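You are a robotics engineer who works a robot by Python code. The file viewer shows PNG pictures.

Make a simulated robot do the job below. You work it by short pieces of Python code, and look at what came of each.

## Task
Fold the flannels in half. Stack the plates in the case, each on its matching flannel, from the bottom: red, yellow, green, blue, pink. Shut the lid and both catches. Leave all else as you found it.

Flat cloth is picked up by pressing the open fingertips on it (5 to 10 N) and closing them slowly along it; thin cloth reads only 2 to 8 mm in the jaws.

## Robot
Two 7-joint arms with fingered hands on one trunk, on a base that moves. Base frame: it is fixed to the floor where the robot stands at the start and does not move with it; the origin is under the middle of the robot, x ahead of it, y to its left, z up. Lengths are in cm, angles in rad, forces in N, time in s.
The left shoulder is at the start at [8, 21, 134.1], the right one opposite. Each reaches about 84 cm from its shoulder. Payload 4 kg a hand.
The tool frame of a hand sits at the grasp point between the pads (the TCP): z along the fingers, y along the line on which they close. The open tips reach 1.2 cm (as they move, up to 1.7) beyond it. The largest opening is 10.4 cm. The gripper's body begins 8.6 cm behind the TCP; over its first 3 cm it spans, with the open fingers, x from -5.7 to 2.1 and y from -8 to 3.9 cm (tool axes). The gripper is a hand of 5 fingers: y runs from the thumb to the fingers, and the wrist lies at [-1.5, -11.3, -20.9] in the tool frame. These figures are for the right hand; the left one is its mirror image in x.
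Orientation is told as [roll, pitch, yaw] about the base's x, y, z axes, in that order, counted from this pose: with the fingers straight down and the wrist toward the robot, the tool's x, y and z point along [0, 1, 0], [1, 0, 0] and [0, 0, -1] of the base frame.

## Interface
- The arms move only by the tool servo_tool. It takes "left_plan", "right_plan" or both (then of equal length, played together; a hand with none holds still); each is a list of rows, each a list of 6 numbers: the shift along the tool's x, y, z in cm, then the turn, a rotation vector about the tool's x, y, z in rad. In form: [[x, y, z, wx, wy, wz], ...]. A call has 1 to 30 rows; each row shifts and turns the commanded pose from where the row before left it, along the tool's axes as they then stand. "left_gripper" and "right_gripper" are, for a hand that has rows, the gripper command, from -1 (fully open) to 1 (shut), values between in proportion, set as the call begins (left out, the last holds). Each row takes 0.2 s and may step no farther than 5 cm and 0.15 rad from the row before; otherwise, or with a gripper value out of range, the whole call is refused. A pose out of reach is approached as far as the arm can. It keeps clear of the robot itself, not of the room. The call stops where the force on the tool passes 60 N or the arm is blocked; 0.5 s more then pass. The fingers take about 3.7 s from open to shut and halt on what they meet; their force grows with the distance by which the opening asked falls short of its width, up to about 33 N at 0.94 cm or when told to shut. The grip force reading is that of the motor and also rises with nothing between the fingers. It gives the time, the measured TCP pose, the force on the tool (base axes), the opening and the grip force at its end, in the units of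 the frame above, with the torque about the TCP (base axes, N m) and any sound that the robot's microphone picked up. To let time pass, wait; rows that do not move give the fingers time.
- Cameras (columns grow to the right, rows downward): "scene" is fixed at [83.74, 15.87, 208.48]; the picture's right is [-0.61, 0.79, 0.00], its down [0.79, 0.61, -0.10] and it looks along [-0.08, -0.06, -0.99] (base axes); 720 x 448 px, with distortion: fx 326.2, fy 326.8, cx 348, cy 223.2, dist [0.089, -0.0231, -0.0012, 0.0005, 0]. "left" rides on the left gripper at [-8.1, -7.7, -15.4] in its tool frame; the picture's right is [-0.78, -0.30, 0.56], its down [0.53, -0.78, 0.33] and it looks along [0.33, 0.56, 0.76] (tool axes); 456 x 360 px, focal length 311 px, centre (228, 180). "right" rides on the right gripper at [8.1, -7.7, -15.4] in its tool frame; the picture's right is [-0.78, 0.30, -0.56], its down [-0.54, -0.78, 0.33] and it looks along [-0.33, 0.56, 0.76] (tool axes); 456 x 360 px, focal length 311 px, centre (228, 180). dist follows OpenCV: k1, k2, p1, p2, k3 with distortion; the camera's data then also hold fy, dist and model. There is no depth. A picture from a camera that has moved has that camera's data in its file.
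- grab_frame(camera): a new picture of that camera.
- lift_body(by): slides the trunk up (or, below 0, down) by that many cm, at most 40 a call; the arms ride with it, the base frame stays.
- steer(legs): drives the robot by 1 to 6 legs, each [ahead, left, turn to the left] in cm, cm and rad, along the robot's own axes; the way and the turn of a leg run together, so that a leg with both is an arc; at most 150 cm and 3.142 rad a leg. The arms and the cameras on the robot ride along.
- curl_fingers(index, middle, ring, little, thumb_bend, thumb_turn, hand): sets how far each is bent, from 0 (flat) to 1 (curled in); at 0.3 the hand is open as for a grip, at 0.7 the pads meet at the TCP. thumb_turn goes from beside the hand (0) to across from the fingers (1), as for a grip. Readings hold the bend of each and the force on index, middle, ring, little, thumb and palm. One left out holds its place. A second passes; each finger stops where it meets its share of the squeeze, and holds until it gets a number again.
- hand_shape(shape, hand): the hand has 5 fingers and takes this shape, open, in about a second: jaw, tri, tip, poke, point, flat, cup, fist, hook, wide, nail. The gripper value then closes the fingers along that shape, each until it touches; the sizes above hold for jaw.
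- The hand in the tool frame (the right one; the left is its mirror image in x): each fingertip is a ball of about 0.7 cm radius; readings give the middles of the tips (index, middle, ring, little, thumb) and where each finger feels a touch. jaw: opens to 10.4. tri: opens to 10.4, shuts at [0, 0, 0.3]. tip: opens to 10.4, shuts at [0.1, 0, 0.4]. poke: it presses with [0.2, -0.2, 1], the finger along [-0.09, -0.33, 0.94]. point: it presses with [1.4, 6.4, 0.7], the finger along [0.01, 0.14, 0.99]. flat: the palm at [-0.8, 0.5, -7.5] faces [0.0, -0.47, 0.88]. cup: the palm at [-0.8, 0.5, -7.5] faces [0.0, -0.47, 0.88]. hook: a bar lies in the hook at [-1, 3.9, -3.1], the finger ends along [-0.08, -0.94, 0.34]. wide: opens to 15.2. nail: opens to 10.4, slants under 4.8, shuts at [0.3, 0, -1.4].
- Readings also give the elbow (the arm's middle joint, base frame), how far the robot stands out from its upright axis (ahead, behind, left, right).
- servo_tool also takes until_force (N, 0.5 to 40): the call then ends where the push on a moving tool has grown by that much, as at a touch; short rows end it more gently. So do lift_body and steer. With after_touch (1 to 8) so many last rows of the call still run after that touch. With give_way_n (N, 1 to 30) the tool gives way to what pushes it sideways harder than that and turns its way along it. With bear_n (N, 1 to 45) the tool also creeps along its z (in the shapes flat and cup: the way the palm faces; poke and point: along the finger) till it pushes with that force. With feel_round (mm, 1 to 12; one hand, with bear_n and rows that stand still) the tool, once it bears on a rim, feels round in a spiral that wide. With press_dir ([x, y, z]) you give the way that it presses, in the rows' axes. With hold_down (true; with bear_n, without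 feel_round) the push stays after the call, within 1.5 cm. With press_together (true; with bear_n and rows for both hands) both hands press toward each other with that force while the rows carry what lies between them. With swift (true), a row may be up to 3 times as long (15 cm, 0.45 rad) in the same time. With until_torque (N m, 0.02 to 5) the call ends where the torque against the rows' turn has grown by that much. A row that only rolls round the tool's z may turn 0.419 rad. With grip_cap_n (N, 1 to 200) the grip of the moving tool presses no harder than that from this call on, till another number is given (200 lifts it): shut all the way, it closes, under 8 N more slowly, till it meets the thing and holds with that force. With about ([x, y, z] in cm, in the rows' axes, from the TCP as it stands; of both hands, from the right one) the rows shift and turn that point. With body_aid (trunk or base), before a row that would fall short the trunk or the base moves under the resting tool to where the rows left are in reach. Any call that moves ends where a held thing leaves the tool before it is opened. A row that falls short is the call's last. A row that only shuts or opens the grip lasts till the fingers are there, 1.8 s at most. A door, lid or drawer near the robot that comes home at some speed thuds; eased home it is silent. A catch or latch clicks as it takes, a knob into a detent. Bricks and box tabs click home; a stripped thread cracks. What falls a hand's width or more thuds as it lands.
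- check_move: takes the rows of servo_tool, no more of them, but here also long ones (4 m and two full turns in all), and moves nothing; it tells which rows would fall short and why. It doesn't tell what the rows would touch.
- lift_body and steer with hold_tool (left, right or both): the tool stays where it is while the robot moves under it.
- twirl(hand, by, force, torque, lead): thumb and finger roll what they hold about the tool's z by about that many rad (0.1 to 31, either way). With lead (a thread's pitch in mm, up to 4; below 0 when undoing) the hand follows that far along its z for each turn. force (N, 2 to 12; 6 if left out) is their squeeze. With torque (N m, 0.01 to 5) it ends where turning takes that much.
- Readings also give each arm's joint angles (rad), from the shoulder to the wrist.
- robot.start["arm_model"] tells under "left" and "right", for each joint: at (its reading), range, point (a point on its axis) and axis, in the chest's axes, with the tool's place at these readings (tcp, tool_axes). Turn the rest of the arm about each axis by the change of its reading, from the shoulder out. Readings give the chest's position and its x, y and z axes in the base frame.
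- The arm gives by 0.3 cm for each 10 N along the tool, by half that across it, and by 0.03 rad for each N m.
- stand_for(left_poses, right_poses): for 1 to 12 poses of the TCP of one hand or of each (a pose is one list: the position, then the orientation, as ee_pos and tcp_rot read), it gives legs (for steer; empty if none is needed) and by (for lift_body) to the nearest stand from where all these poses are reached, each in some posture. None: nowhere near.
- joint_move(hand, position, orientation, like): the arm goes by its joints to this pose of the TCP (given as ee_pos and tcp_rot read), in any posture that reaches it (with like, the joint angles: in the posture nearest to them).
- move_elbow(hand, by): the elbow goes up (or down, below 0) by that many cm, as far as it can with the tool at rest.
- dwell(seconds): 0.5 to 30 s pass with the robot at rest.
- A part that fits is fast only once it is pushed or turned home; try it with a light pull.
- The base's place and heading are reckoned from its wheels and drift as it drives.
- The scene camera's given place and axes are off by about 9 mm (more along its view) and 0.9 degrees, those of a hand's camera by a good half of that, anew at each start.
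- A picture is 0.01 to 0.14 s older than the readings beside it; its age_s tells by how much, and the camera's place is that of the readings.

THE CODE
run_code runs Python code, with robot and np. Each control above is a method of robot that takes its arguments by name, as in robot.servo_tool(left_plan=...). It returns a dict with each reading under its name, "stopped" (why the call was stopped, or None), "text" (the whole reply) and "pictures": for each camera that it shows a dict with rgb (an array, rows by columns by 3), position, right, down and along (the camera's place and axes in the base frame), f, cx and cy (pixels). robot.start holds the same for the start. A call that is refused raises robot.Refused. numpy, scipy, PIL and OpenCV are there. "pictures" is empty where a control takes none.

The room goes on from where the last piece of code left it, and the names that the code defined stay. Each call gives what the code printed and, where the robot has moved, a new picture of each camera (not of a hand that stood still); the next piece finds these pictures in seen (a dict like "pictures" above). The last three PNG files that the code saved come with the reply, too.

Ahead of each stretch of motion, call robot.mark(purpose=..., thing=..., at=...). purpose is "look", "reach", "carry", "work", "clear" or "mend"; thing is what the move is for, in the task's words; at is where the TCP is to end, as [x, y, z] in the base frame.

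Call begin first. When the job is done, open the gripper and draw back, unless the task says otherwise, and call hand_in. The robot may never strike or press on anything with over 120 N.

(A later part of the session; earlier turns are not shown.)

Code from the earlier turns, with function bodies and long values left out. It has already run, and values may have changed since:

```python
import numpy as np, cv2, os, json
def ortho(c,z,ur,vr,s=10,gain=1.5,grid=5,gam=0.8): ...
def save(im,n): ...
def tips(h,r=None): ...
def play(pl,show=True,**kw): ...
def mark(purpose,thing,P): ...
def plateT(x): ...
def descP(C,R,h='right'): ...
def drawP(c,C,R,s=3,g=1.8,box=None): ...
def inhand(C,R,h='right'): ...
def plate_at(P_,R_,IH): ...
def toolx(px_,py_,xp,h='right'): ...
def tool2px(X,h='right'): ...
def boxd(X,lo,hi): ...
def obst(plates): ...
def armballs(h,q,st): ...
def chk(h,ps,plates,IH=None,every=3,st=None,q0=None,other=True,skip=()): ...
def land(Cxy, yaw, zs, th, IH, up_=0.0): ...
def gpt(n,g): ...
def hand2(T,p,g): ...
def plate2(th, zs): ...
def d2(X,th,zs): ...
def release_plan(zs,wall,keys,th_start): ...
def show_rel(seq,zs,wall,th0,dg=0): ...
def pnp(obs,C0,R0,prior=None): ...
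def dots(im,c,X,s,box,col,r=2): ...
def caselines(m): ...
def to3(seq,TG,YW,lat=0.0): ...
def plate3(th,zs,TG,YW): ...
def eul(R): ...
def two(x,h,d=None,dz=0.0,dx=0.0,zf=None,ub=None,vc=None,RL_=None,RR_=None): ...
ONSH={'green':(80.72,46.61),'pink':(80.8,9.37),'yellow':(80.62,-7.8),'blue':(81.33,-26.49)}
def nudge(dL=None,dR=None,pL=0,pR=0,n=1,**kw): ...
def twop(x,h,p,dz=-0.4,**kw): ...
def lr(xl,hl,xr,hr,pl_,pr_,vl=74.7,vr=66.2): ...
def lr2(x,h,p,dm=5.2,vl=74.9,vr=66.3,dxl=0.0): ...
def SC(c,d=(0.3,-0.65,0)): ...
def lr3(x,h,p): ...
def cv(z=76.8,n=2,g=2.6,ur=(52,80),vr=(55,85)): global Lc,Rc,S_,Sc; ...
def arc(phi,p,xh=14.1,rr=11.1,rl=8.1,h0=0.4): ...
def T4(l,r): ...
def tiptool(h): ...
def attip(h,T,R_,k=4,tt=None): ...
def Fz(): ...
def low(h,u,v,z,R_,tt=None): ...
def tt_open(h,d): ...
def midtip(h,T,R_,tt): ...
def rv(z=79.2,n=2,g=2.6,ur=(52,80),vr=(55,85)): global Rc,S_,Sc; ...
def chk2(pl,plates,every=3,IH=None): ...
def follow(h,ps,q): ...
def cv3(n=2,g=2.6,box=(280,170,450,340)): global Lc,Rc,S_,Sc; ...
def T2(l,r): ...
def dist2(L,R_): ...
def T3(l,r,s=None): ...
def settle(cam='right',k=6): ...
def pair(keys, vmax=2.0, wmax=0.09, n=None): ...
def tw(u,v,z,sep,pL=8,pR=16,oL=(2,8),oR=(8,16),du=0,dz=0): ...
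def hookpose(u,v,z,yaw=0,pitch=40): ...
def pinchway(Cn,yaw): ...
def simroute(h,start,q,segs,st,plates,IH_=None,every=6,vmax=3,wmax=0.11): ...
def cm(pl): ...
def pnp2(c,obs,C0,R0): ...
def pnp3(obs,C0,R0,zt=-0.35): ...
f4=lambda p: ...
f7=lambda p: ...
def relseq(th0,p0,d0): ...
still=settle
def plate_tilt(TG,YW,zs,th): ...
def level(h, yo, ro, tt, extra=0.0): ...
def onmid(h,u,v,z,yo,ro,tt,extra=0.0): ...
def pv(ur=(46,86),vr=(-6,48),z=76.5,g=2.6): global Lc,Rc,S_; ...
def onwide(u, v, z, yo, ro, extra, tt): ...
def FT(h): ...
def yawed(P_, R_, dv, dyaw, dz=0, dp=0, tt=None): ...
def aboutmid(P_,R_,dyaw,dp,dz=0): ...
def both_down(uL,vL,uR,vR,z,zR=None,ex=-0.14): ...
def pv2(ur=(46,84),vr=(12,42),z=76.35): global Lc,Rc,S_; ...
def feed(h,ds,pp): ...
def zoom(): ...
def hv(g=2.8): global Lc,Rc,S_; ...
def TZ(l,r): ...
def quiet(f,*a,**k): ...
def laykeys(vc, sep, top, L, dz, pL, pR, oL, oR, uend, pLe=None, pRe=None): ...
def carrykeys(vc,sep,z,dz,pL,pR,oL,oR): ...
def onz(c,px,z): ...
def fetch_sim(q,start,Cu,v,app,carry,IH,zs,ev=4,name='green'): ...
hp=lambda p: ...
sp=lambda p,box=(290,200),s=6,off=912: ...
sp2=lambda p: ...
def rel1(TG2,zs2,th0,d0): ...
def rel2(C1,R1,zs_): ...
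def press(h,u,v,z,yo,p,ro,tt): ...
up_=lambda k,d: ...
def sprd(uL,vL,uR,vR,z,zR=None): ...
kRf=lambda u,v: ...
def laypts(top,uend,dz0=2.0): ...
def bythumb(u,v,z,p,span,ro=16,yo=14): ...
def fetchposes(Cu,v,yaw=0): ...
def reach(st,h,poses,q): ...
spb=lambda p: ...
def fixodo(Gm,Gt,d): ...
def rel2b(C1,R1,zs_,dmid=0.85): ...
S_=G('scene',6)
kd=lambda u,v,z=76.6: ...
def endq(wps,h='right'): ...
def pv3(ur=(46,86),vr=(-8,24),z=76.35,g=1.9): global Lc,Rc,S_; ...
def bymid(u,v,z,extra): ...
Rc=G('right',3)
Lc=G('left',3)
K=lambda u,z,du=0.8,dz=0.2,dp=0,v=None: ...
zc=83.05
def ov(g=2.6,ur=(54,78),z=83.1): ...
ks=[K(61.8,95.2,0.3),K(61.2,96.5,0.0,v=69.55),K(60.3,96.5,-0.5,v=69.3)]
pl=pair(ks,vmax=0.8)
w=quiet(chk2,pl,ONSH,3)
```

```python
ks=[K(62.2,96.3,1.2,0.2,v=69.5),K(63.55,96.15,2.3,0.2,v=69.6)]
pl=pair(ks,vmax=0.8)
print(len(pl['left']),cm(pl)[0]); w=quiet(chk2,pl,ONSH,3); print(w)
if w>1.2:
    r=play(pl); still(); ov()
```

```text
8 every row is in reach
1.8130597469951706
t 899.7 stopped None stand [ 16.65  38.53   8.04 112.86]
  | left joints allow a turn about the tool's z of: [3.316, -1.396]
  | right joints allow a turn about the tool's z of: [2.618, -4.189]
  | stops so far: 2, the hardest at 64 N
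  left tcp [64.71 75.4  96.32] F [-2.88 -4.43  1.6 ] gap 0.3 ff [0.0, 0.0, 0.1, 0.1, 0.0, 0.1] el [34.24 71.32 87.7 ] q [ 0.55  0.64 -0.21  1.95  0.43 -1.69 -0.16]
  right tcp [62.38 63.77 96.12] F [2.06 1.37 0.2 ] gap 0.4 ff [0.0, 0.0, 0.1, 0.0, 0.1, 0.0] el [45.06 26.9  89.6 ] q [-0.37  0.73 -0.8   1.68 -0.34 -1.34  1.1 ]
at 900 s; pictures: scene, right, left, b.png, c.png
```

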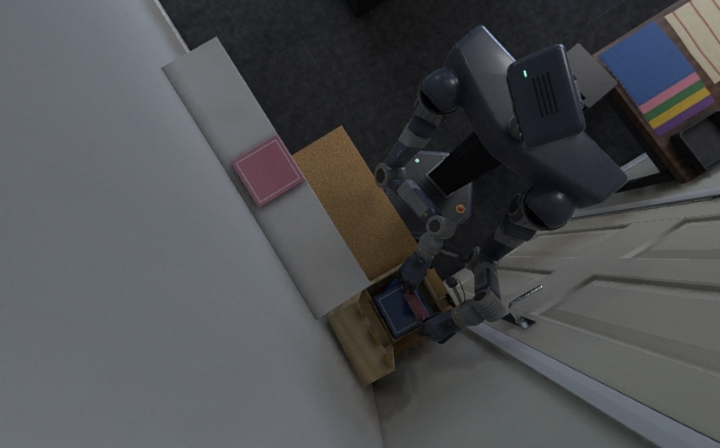

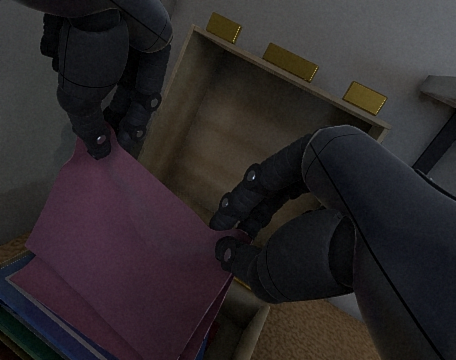

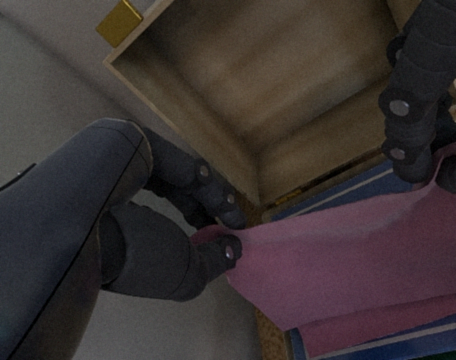

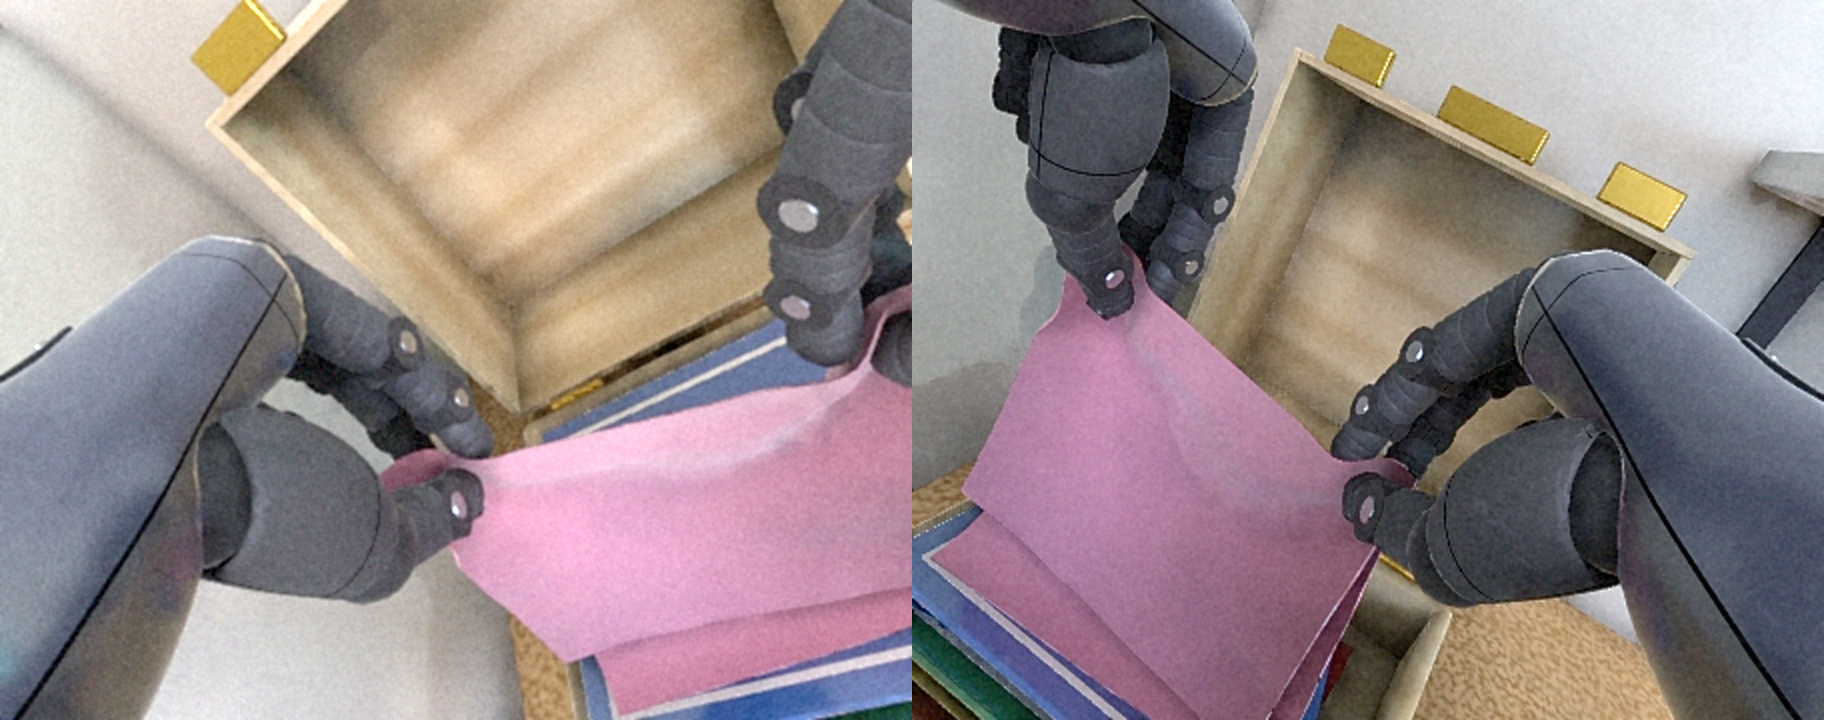

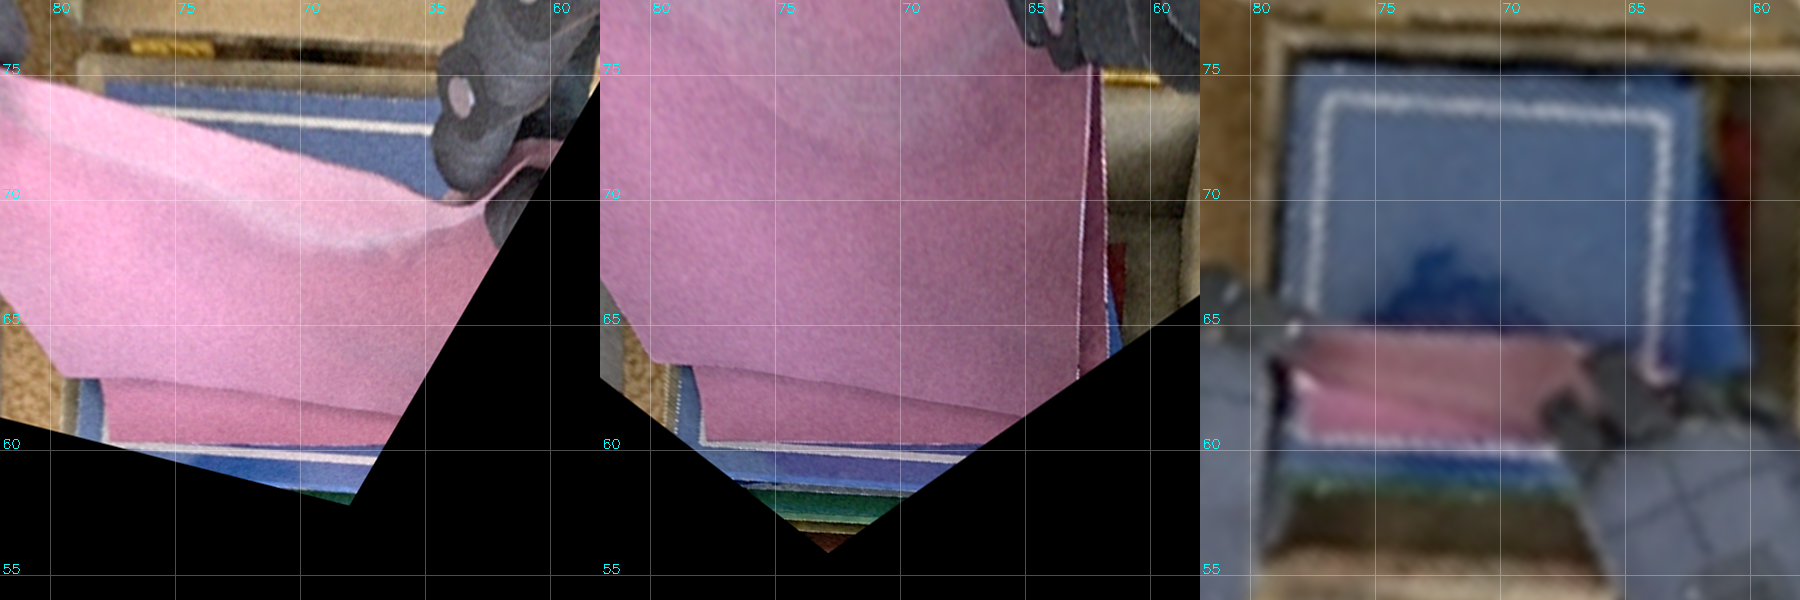

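```python
print('near-left',T2((566,661),(963,492)))
ks=[K(61.8,96.0,0.6,0.1,v=69.3)]
pl=pair(ks,vmax=0.6)
w=quiet(chk2,pl,ONSH,3); print(len(pl['left']),w)
if w>1.2:
    r=play(pl); still(); ov()
```

```text
near-left (array([62.39, 78.58, 84.73]), [array([-0.1,  0.1]), array([0.1, 0.1])])
7 2.527859357000106
t 901.4 stopped None stand [ 16.65  38.53   8.04 112.86]
  | left joints allow a turn about the tool's z of: [3.491, -1.396]
  | right joints allow a turn about the tool's z of: [2.793, -4.189]
  | stops so far: 2, the hardest at 64 N
  left tcp [62.14 75.18 96.08] F [ 1.11 -2.79  0.5 ] gap 0.3 ff [0.0, 0.1, 0.0, 0.1, 0.0, 0.0] el [33.02 70.87 86.9 ] q [ 0.58  0.59 -0.2   2.04  0.45 -1.74 -0.18]
  right tcp [61.54 63.42 95.9 ] F [ 1.4   1.14 -0.4 ] gap 0.4 ff [0.0, 0.0, 0.0, 0.0, 0.0, 0.1] el [44.59 26.73 89.2 ] q [-0.37  0.71 -0.8   1.71 -0.35 -1.36  1.1 ]
at 902 s; pictures: scene, right, left, b.png, c.png
```

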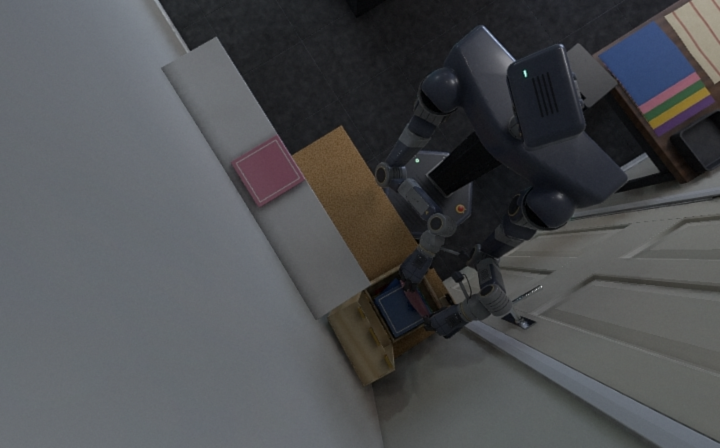

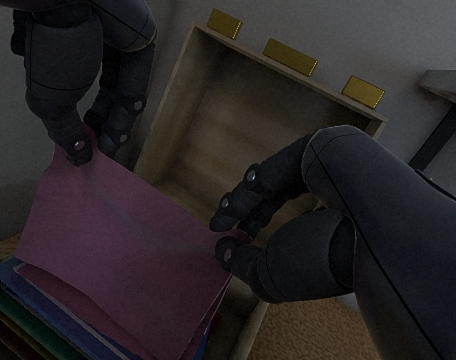

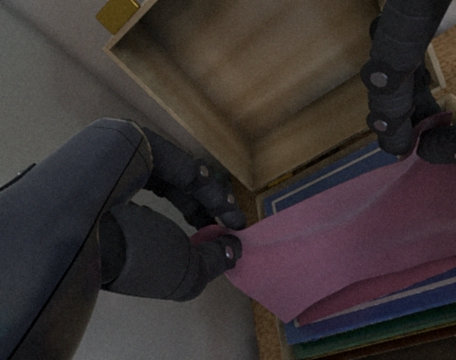

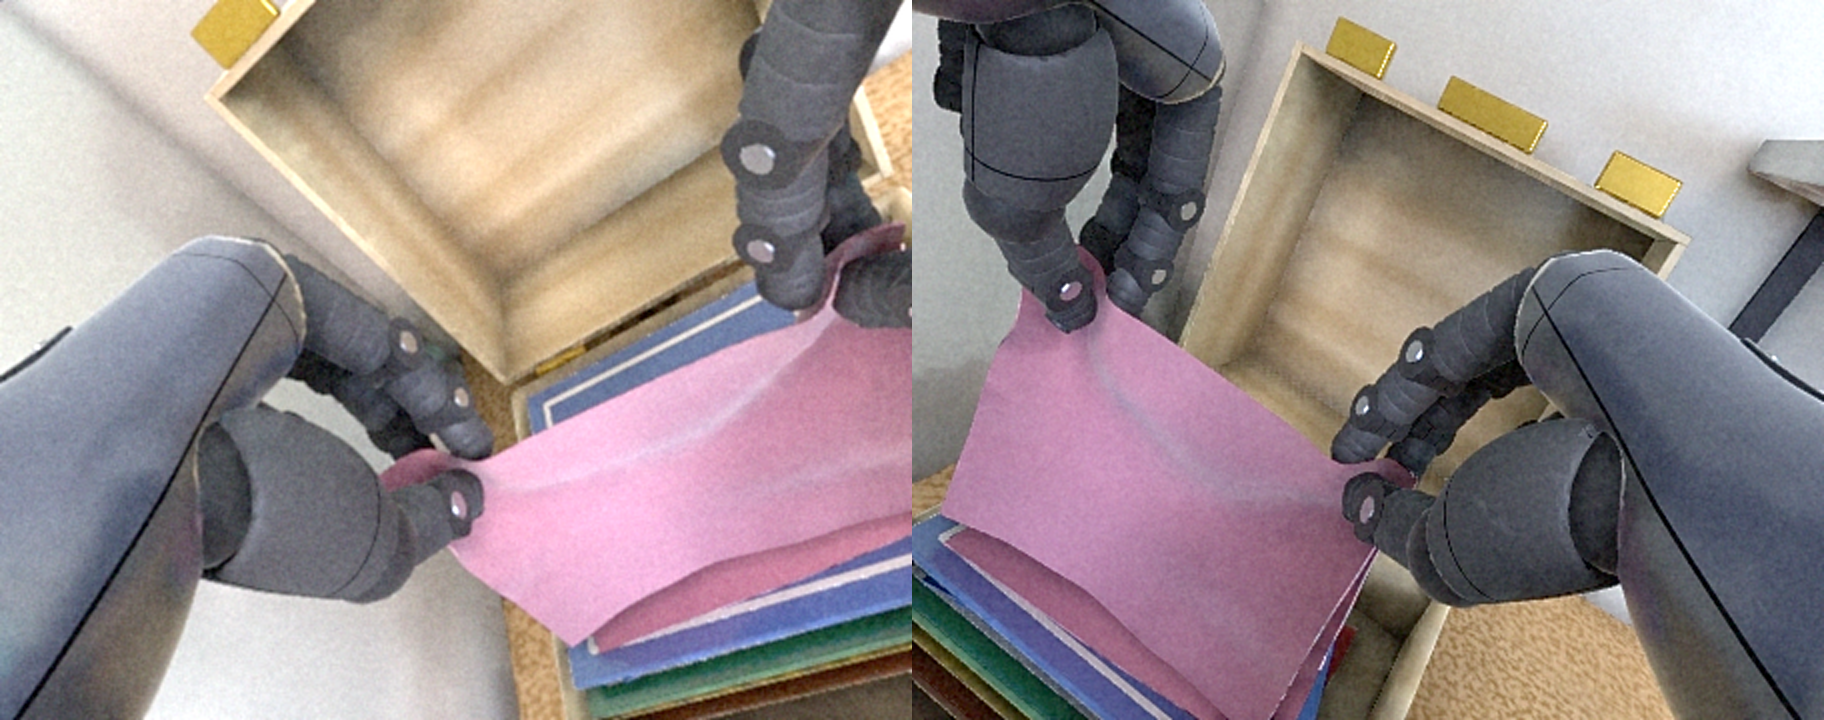

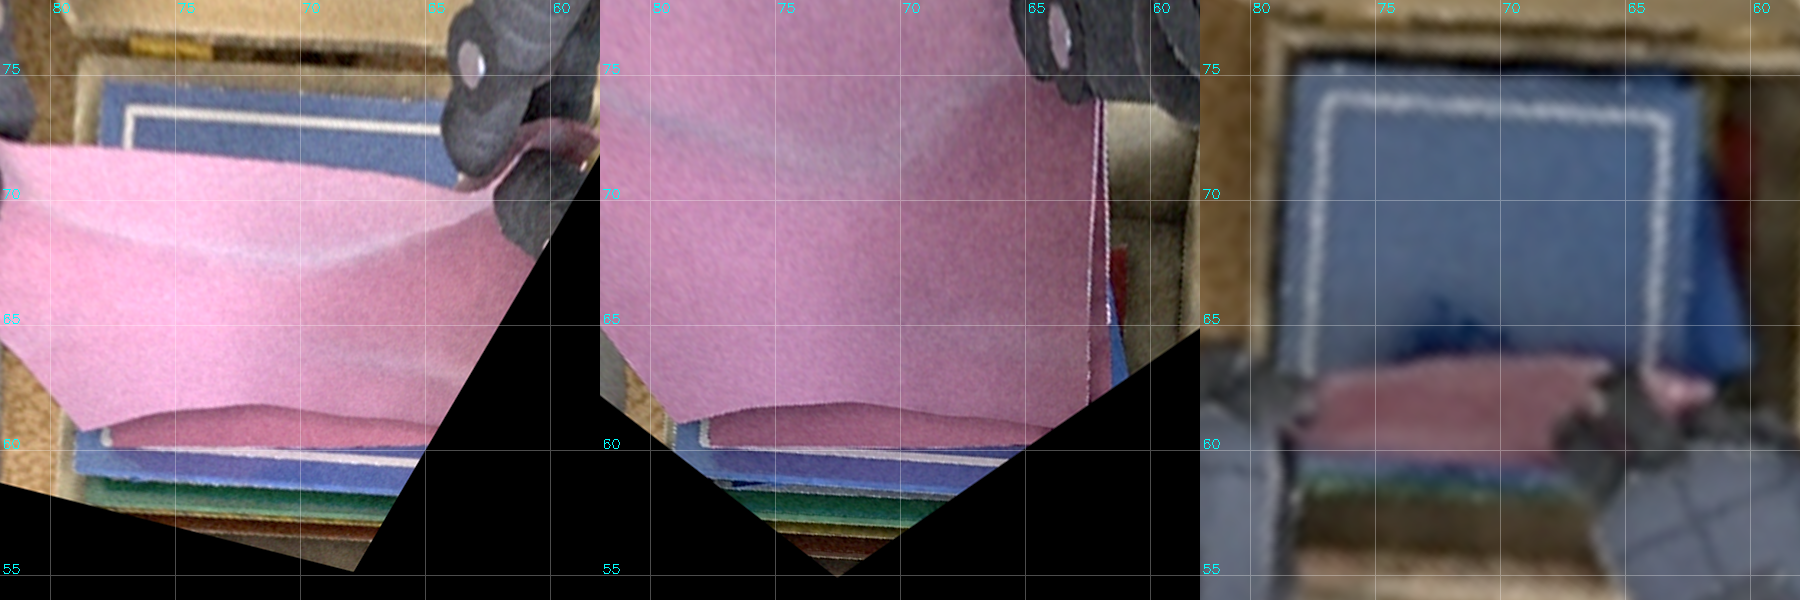

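```python
ks=[K(61.5,94.7,0.5,0.0,v=69.3),K(62.1,93.3,0.5,0.0,v=69.4),K(63.8,92.2,0.4,0.0,1,v=69.5)]
pl=pair(ks,vmax=0.6)
w=quiet(chk2,pl,ONSH,3); print(len(pl['left']),w)
if w>1.2:
    mark('carry','pink flannel',(71,75.4,85.6))
    r=play(pl); still(); ov()
```

```text
11 2.083952446403898
t 904.2 stopped None stand [ 16.65  38.53   8.04 112.86]
  | left joints allow a turn about the tool's z of: [3.316, -1.571]
  | right joints allow a turn about the tool's z of: [2.618, -4.189]
  | stops so far: 2, the hardest at 64 N
  left tcp [64.   75.36 92.19] F [ 1.21 -3.07 -0.5 ] gap 0.3 ff [0.0, 0.0, 0.1, 0.2, 0.1, 0.1] el [31.31 69.16 85.7 ] q [ 0.56  0.5  -0.21  1.96  0.41 -1.59 -0.23]
  right tcp [63.57 63.58 92.24] F [ 0.13 -0.06  0.1 ] gap 0.4 ff [0.0, 0.1, 0.0, 0.0, 0.0, 0.1] el [43.8  25.69 88.3 ] q [-0.34  0.66 -0.81  1.63 -0.37 -1.24  1.13]
at 905 s; pictures: scene, right, left, b.png, c.png
```

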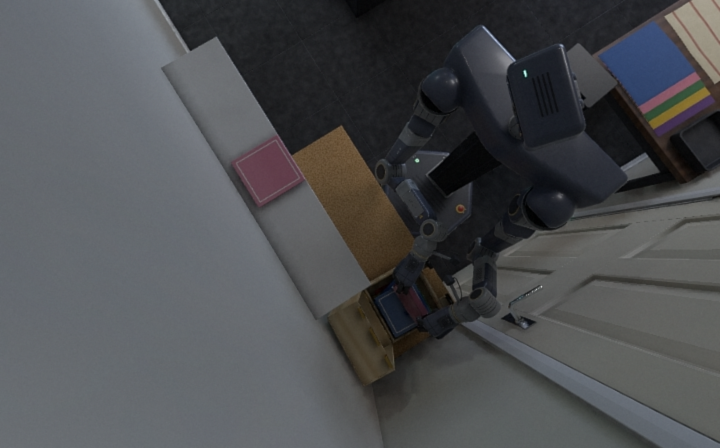

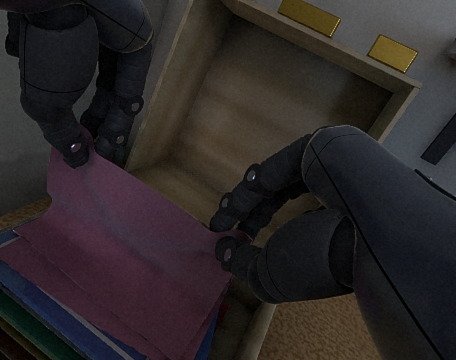

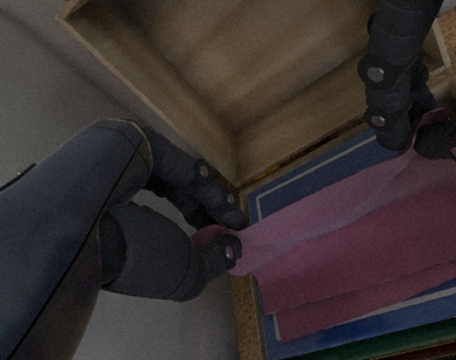

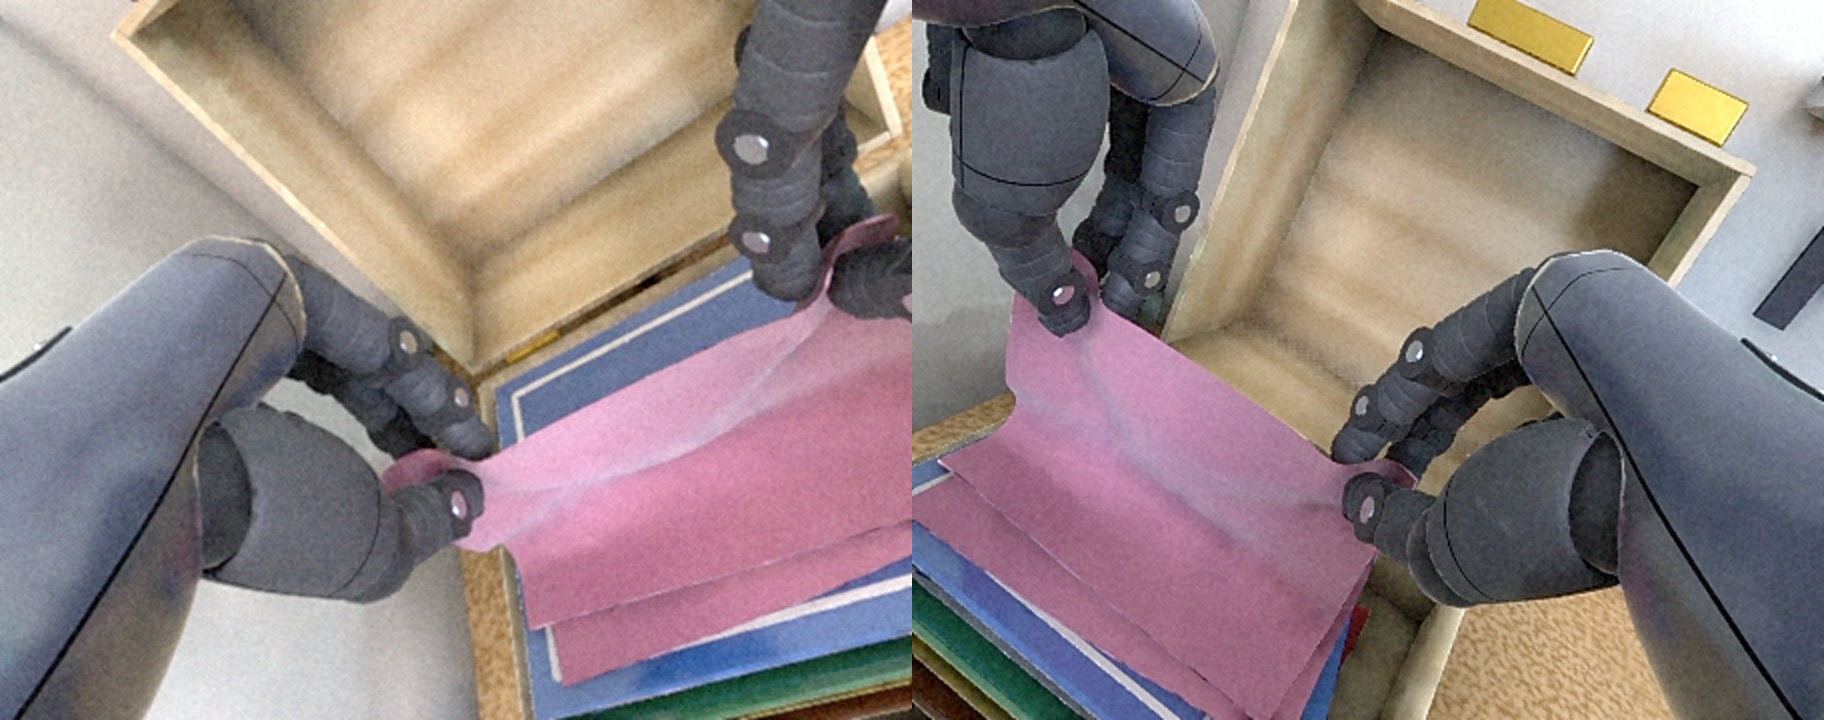

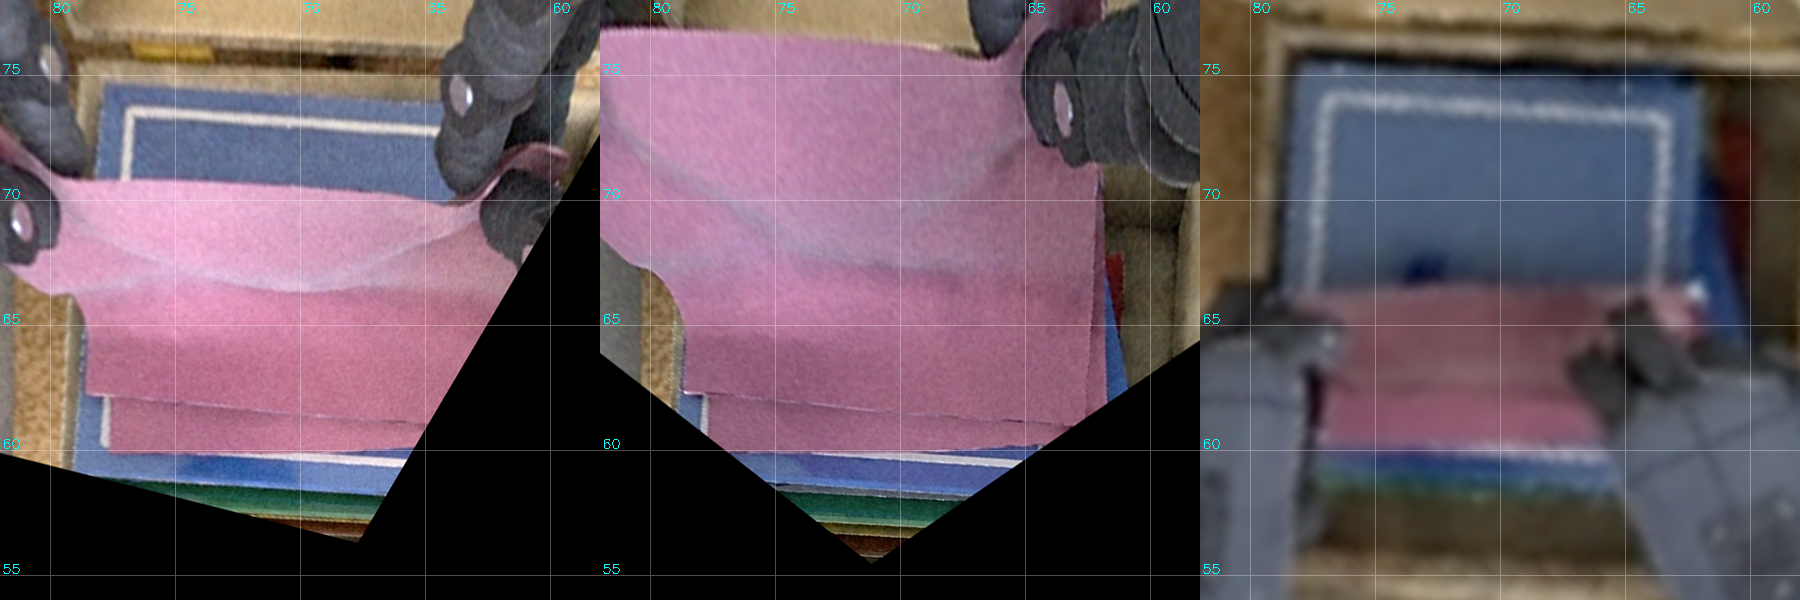

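```python
oR=(14,19)
ks=[K(66.3,90.6,0.5,0,2,v=69.6),K(68.8,88.6,0.6,0,3,v=69.7),K(70.9,86.8,0.7,0,4,v=69.7),K(72.2,85.4,0.8,0,5,v=69.7)]
pl=pair(ks,vmax=1.0)
print(len(pl['left']),cm(pl)[0]); w=chk2(pl,ONSH,3); print(w)
```

```text
13 every row is in reach
 0  l [64.3 75.4 92. ] q[ 0.6  0.5 -0.2  1.9  0.4 -1.6 -0.2] 3.8 lever#23 r [63.9 63.6 92.1] q[-0.3  0.7 -0.8  1.6 -0.4 -1.2  1.1] 8.2 table#18 | apart 2.2
 3  l [66.6 75.5 90.6] q[ 0.5  0.5 -0.2  1.8  0.4 -1.5 -0.2] 4.5 lever#23 r [66.1 63.8 90.6] q[-0.3  0.7 -0.8  1.5 -0.3 -1.1  1.1] 8.1 table#18 | apart 2.0
 6  l [68.9 75.5 88.8] q[ 0.5  0.5 -0.2  1.7  0.4 -1.4 -0.2] 5.4 lever#23 r [68.3 63.8 88.8] q[-0.3  0.7 -0.8  1.4 -0.3 -1.   1.1] 6.0 lidlo#8 | apart 1.9
 9  l [71.2 75.6 86.9] q[ 0.5  0.5 -0.3  1.6  0.3 -1.3 -0.2] 3.4 lidmid#6 r [70.5 63.8 86.9] q[-0.3  0.7 -0.8  1.3 -0.3 -1.   1.1] 3.7 lidlo#6 | apart 1.7
12  l [72.6 75.6 85.4] q[ 0.5  0.5 -0.3  1.6  0.3 -1.2 -0.2] 1.5 lidlo#6 r [71.8 63.9 85.4] q[-0.3  0.7 -0.8  1.3 -0.2 -0.9  1.1] 1.9 lidlo#6 | apart 1.5
1.489170972003131
at 905 s; pictures: scene
```

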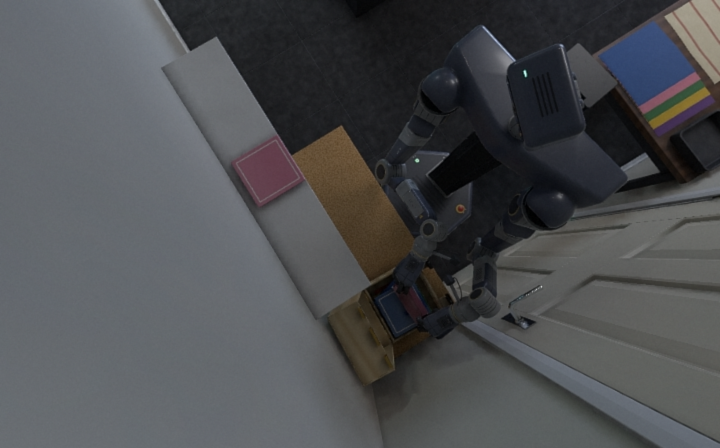

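```python
r=play(pl); still(); ov(2.6,(56,80))
print(tips('left')[[0,1,4]],tips('right')[[0,1,4]])
```

```text
t 907.8 stopped None stand [ 16.65  38.53   8.04 112.82]
  | left joints allow a turn about the tool's z of: [2.793, -3.316]
  | right joints allow a turn about the tool's z of: [2.094, -0.873]
  | stops so far: 2, the hardest at 64 N
  left tcp [72.56 75.51 85.44] F [ 0.27 -3.41  1.5 ] gap 0.3 ff [0.0, 0.1, 0.0, 0.0, 0.0, 0.1] el [32.44 68.41 85.8 ] q [ 0.46  0.52 -0.25  1.62  0.33 -1.23 -0.23]
  right tcp [71.83 63.87 85.39] F [0.4  0.67 1.  ] gap 0.4 ff [0.0, 0.0, 0.2, 0.0, 0.0, 0.0] el [45.14 24.69 88.9 ] q [-0.25  0.7  -0.77  1.31 -0.25 -0.92  1.13]
[[73.3  74.64 85.23]
 [73.23 76.46 85.33]
 [72.04 75.34 85.12]] [[72.28 64.99 85.62]
 [73.08 63.35 85.22]
 [71.47 63.83 85.18]]
at 908 s; pictures: scene, right, left, b.png, c.png
```

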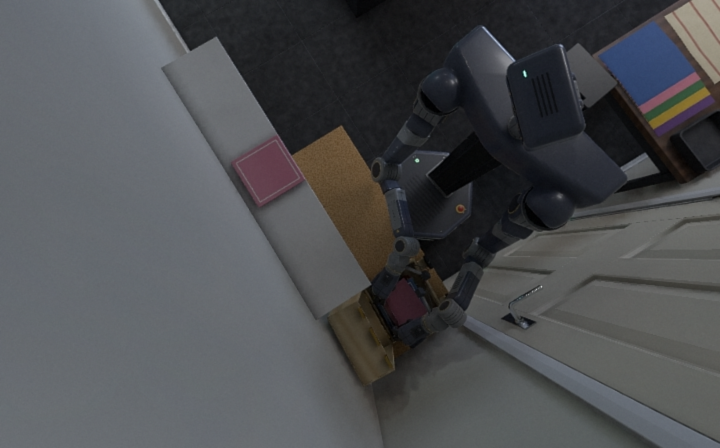

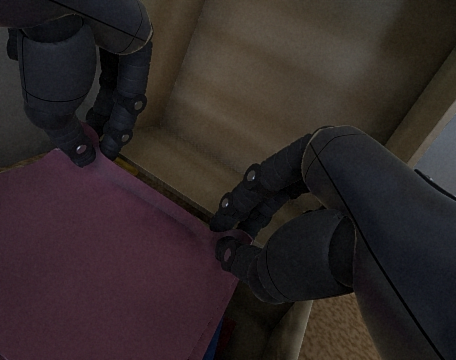

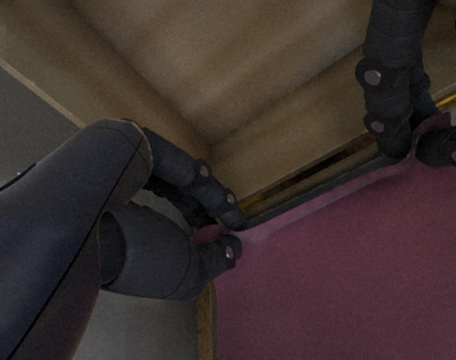

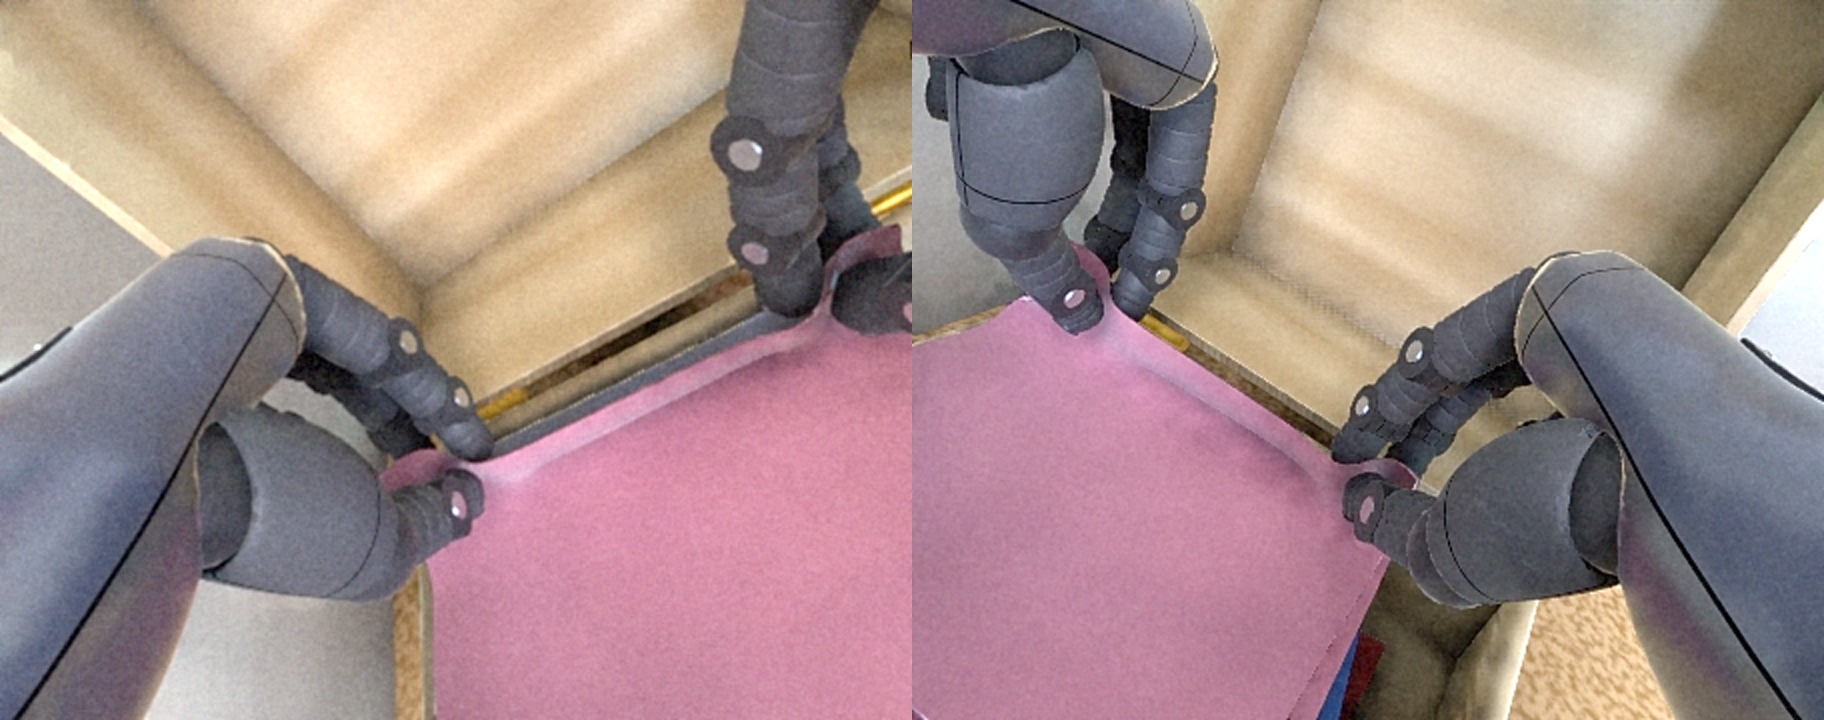

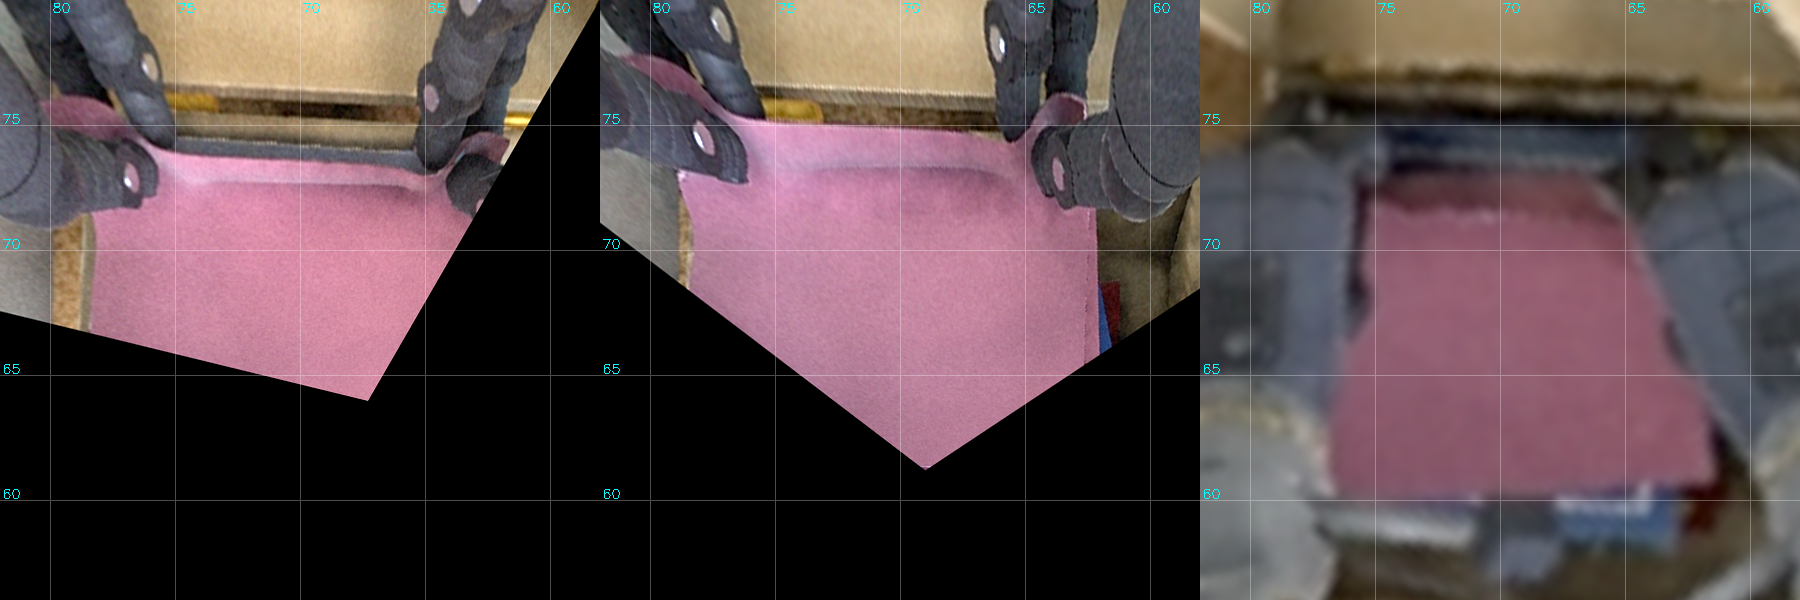

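```python
mark('clear','pink flannel',(71,75.5,89))
r=nudge(dL=(0.5,0,-0.3),dR=(0.7,0,-0.3),n=4,left_gripper=0.58,right_gripper=0.58,grip_cap_n=200,show=False); print(r['stopped'])
r=nudge(dL=(1.1,0,0),dR=(1.3,0,0),n=3)
print(tips('left')[[0,1,4]],tips('right')[[0,1,4]])
still(); ov(2.6,(56,80))
```

```text
None
t 910.0 stopped None stand [ 16.65  38.53   8.04 112.81]
  | left joints allow a turn about the tool's z of: [2.443, -3.142]
  | right joints allow a turn about the tool's z of: [1.92, -0.873]
  | stops so far: 2, the hardest at 64 N
  left tcp [74.21 75.56 85.1 ] F [-0.29 -2.44  0.3 ] gap 2.13 ff [0.1, 0.0, 0.1, 0.1, 0.0, 0.0] el [33.51 68.7  86.3 ] q [ 0.44  0.56 -0.26  1.55  0.33 -1.2  -0.22]
  right tcp [73.84 63.94 85.05] F [ 0.63  0.33 -0.2 ] gap 2.38 ff [0.0, 0.0, 0.0, 0.0, 0.0, 0.0] el [45.79 24.93 89.5 ] q [-0.25  0.73 -0.76  1.24 -0.22 -0.87  1.11]
[[76.11 74.76 85.14]
 [75.84 76.52 85.09]
 [72.41 75.45 84.33]] [[75.14 65.16 85.7 ]
 [75.91 63.75 85.24]
 [72.32 63.62 83.91]]
at 910 s; pictures: scene, right, left, b.png, c.png
```

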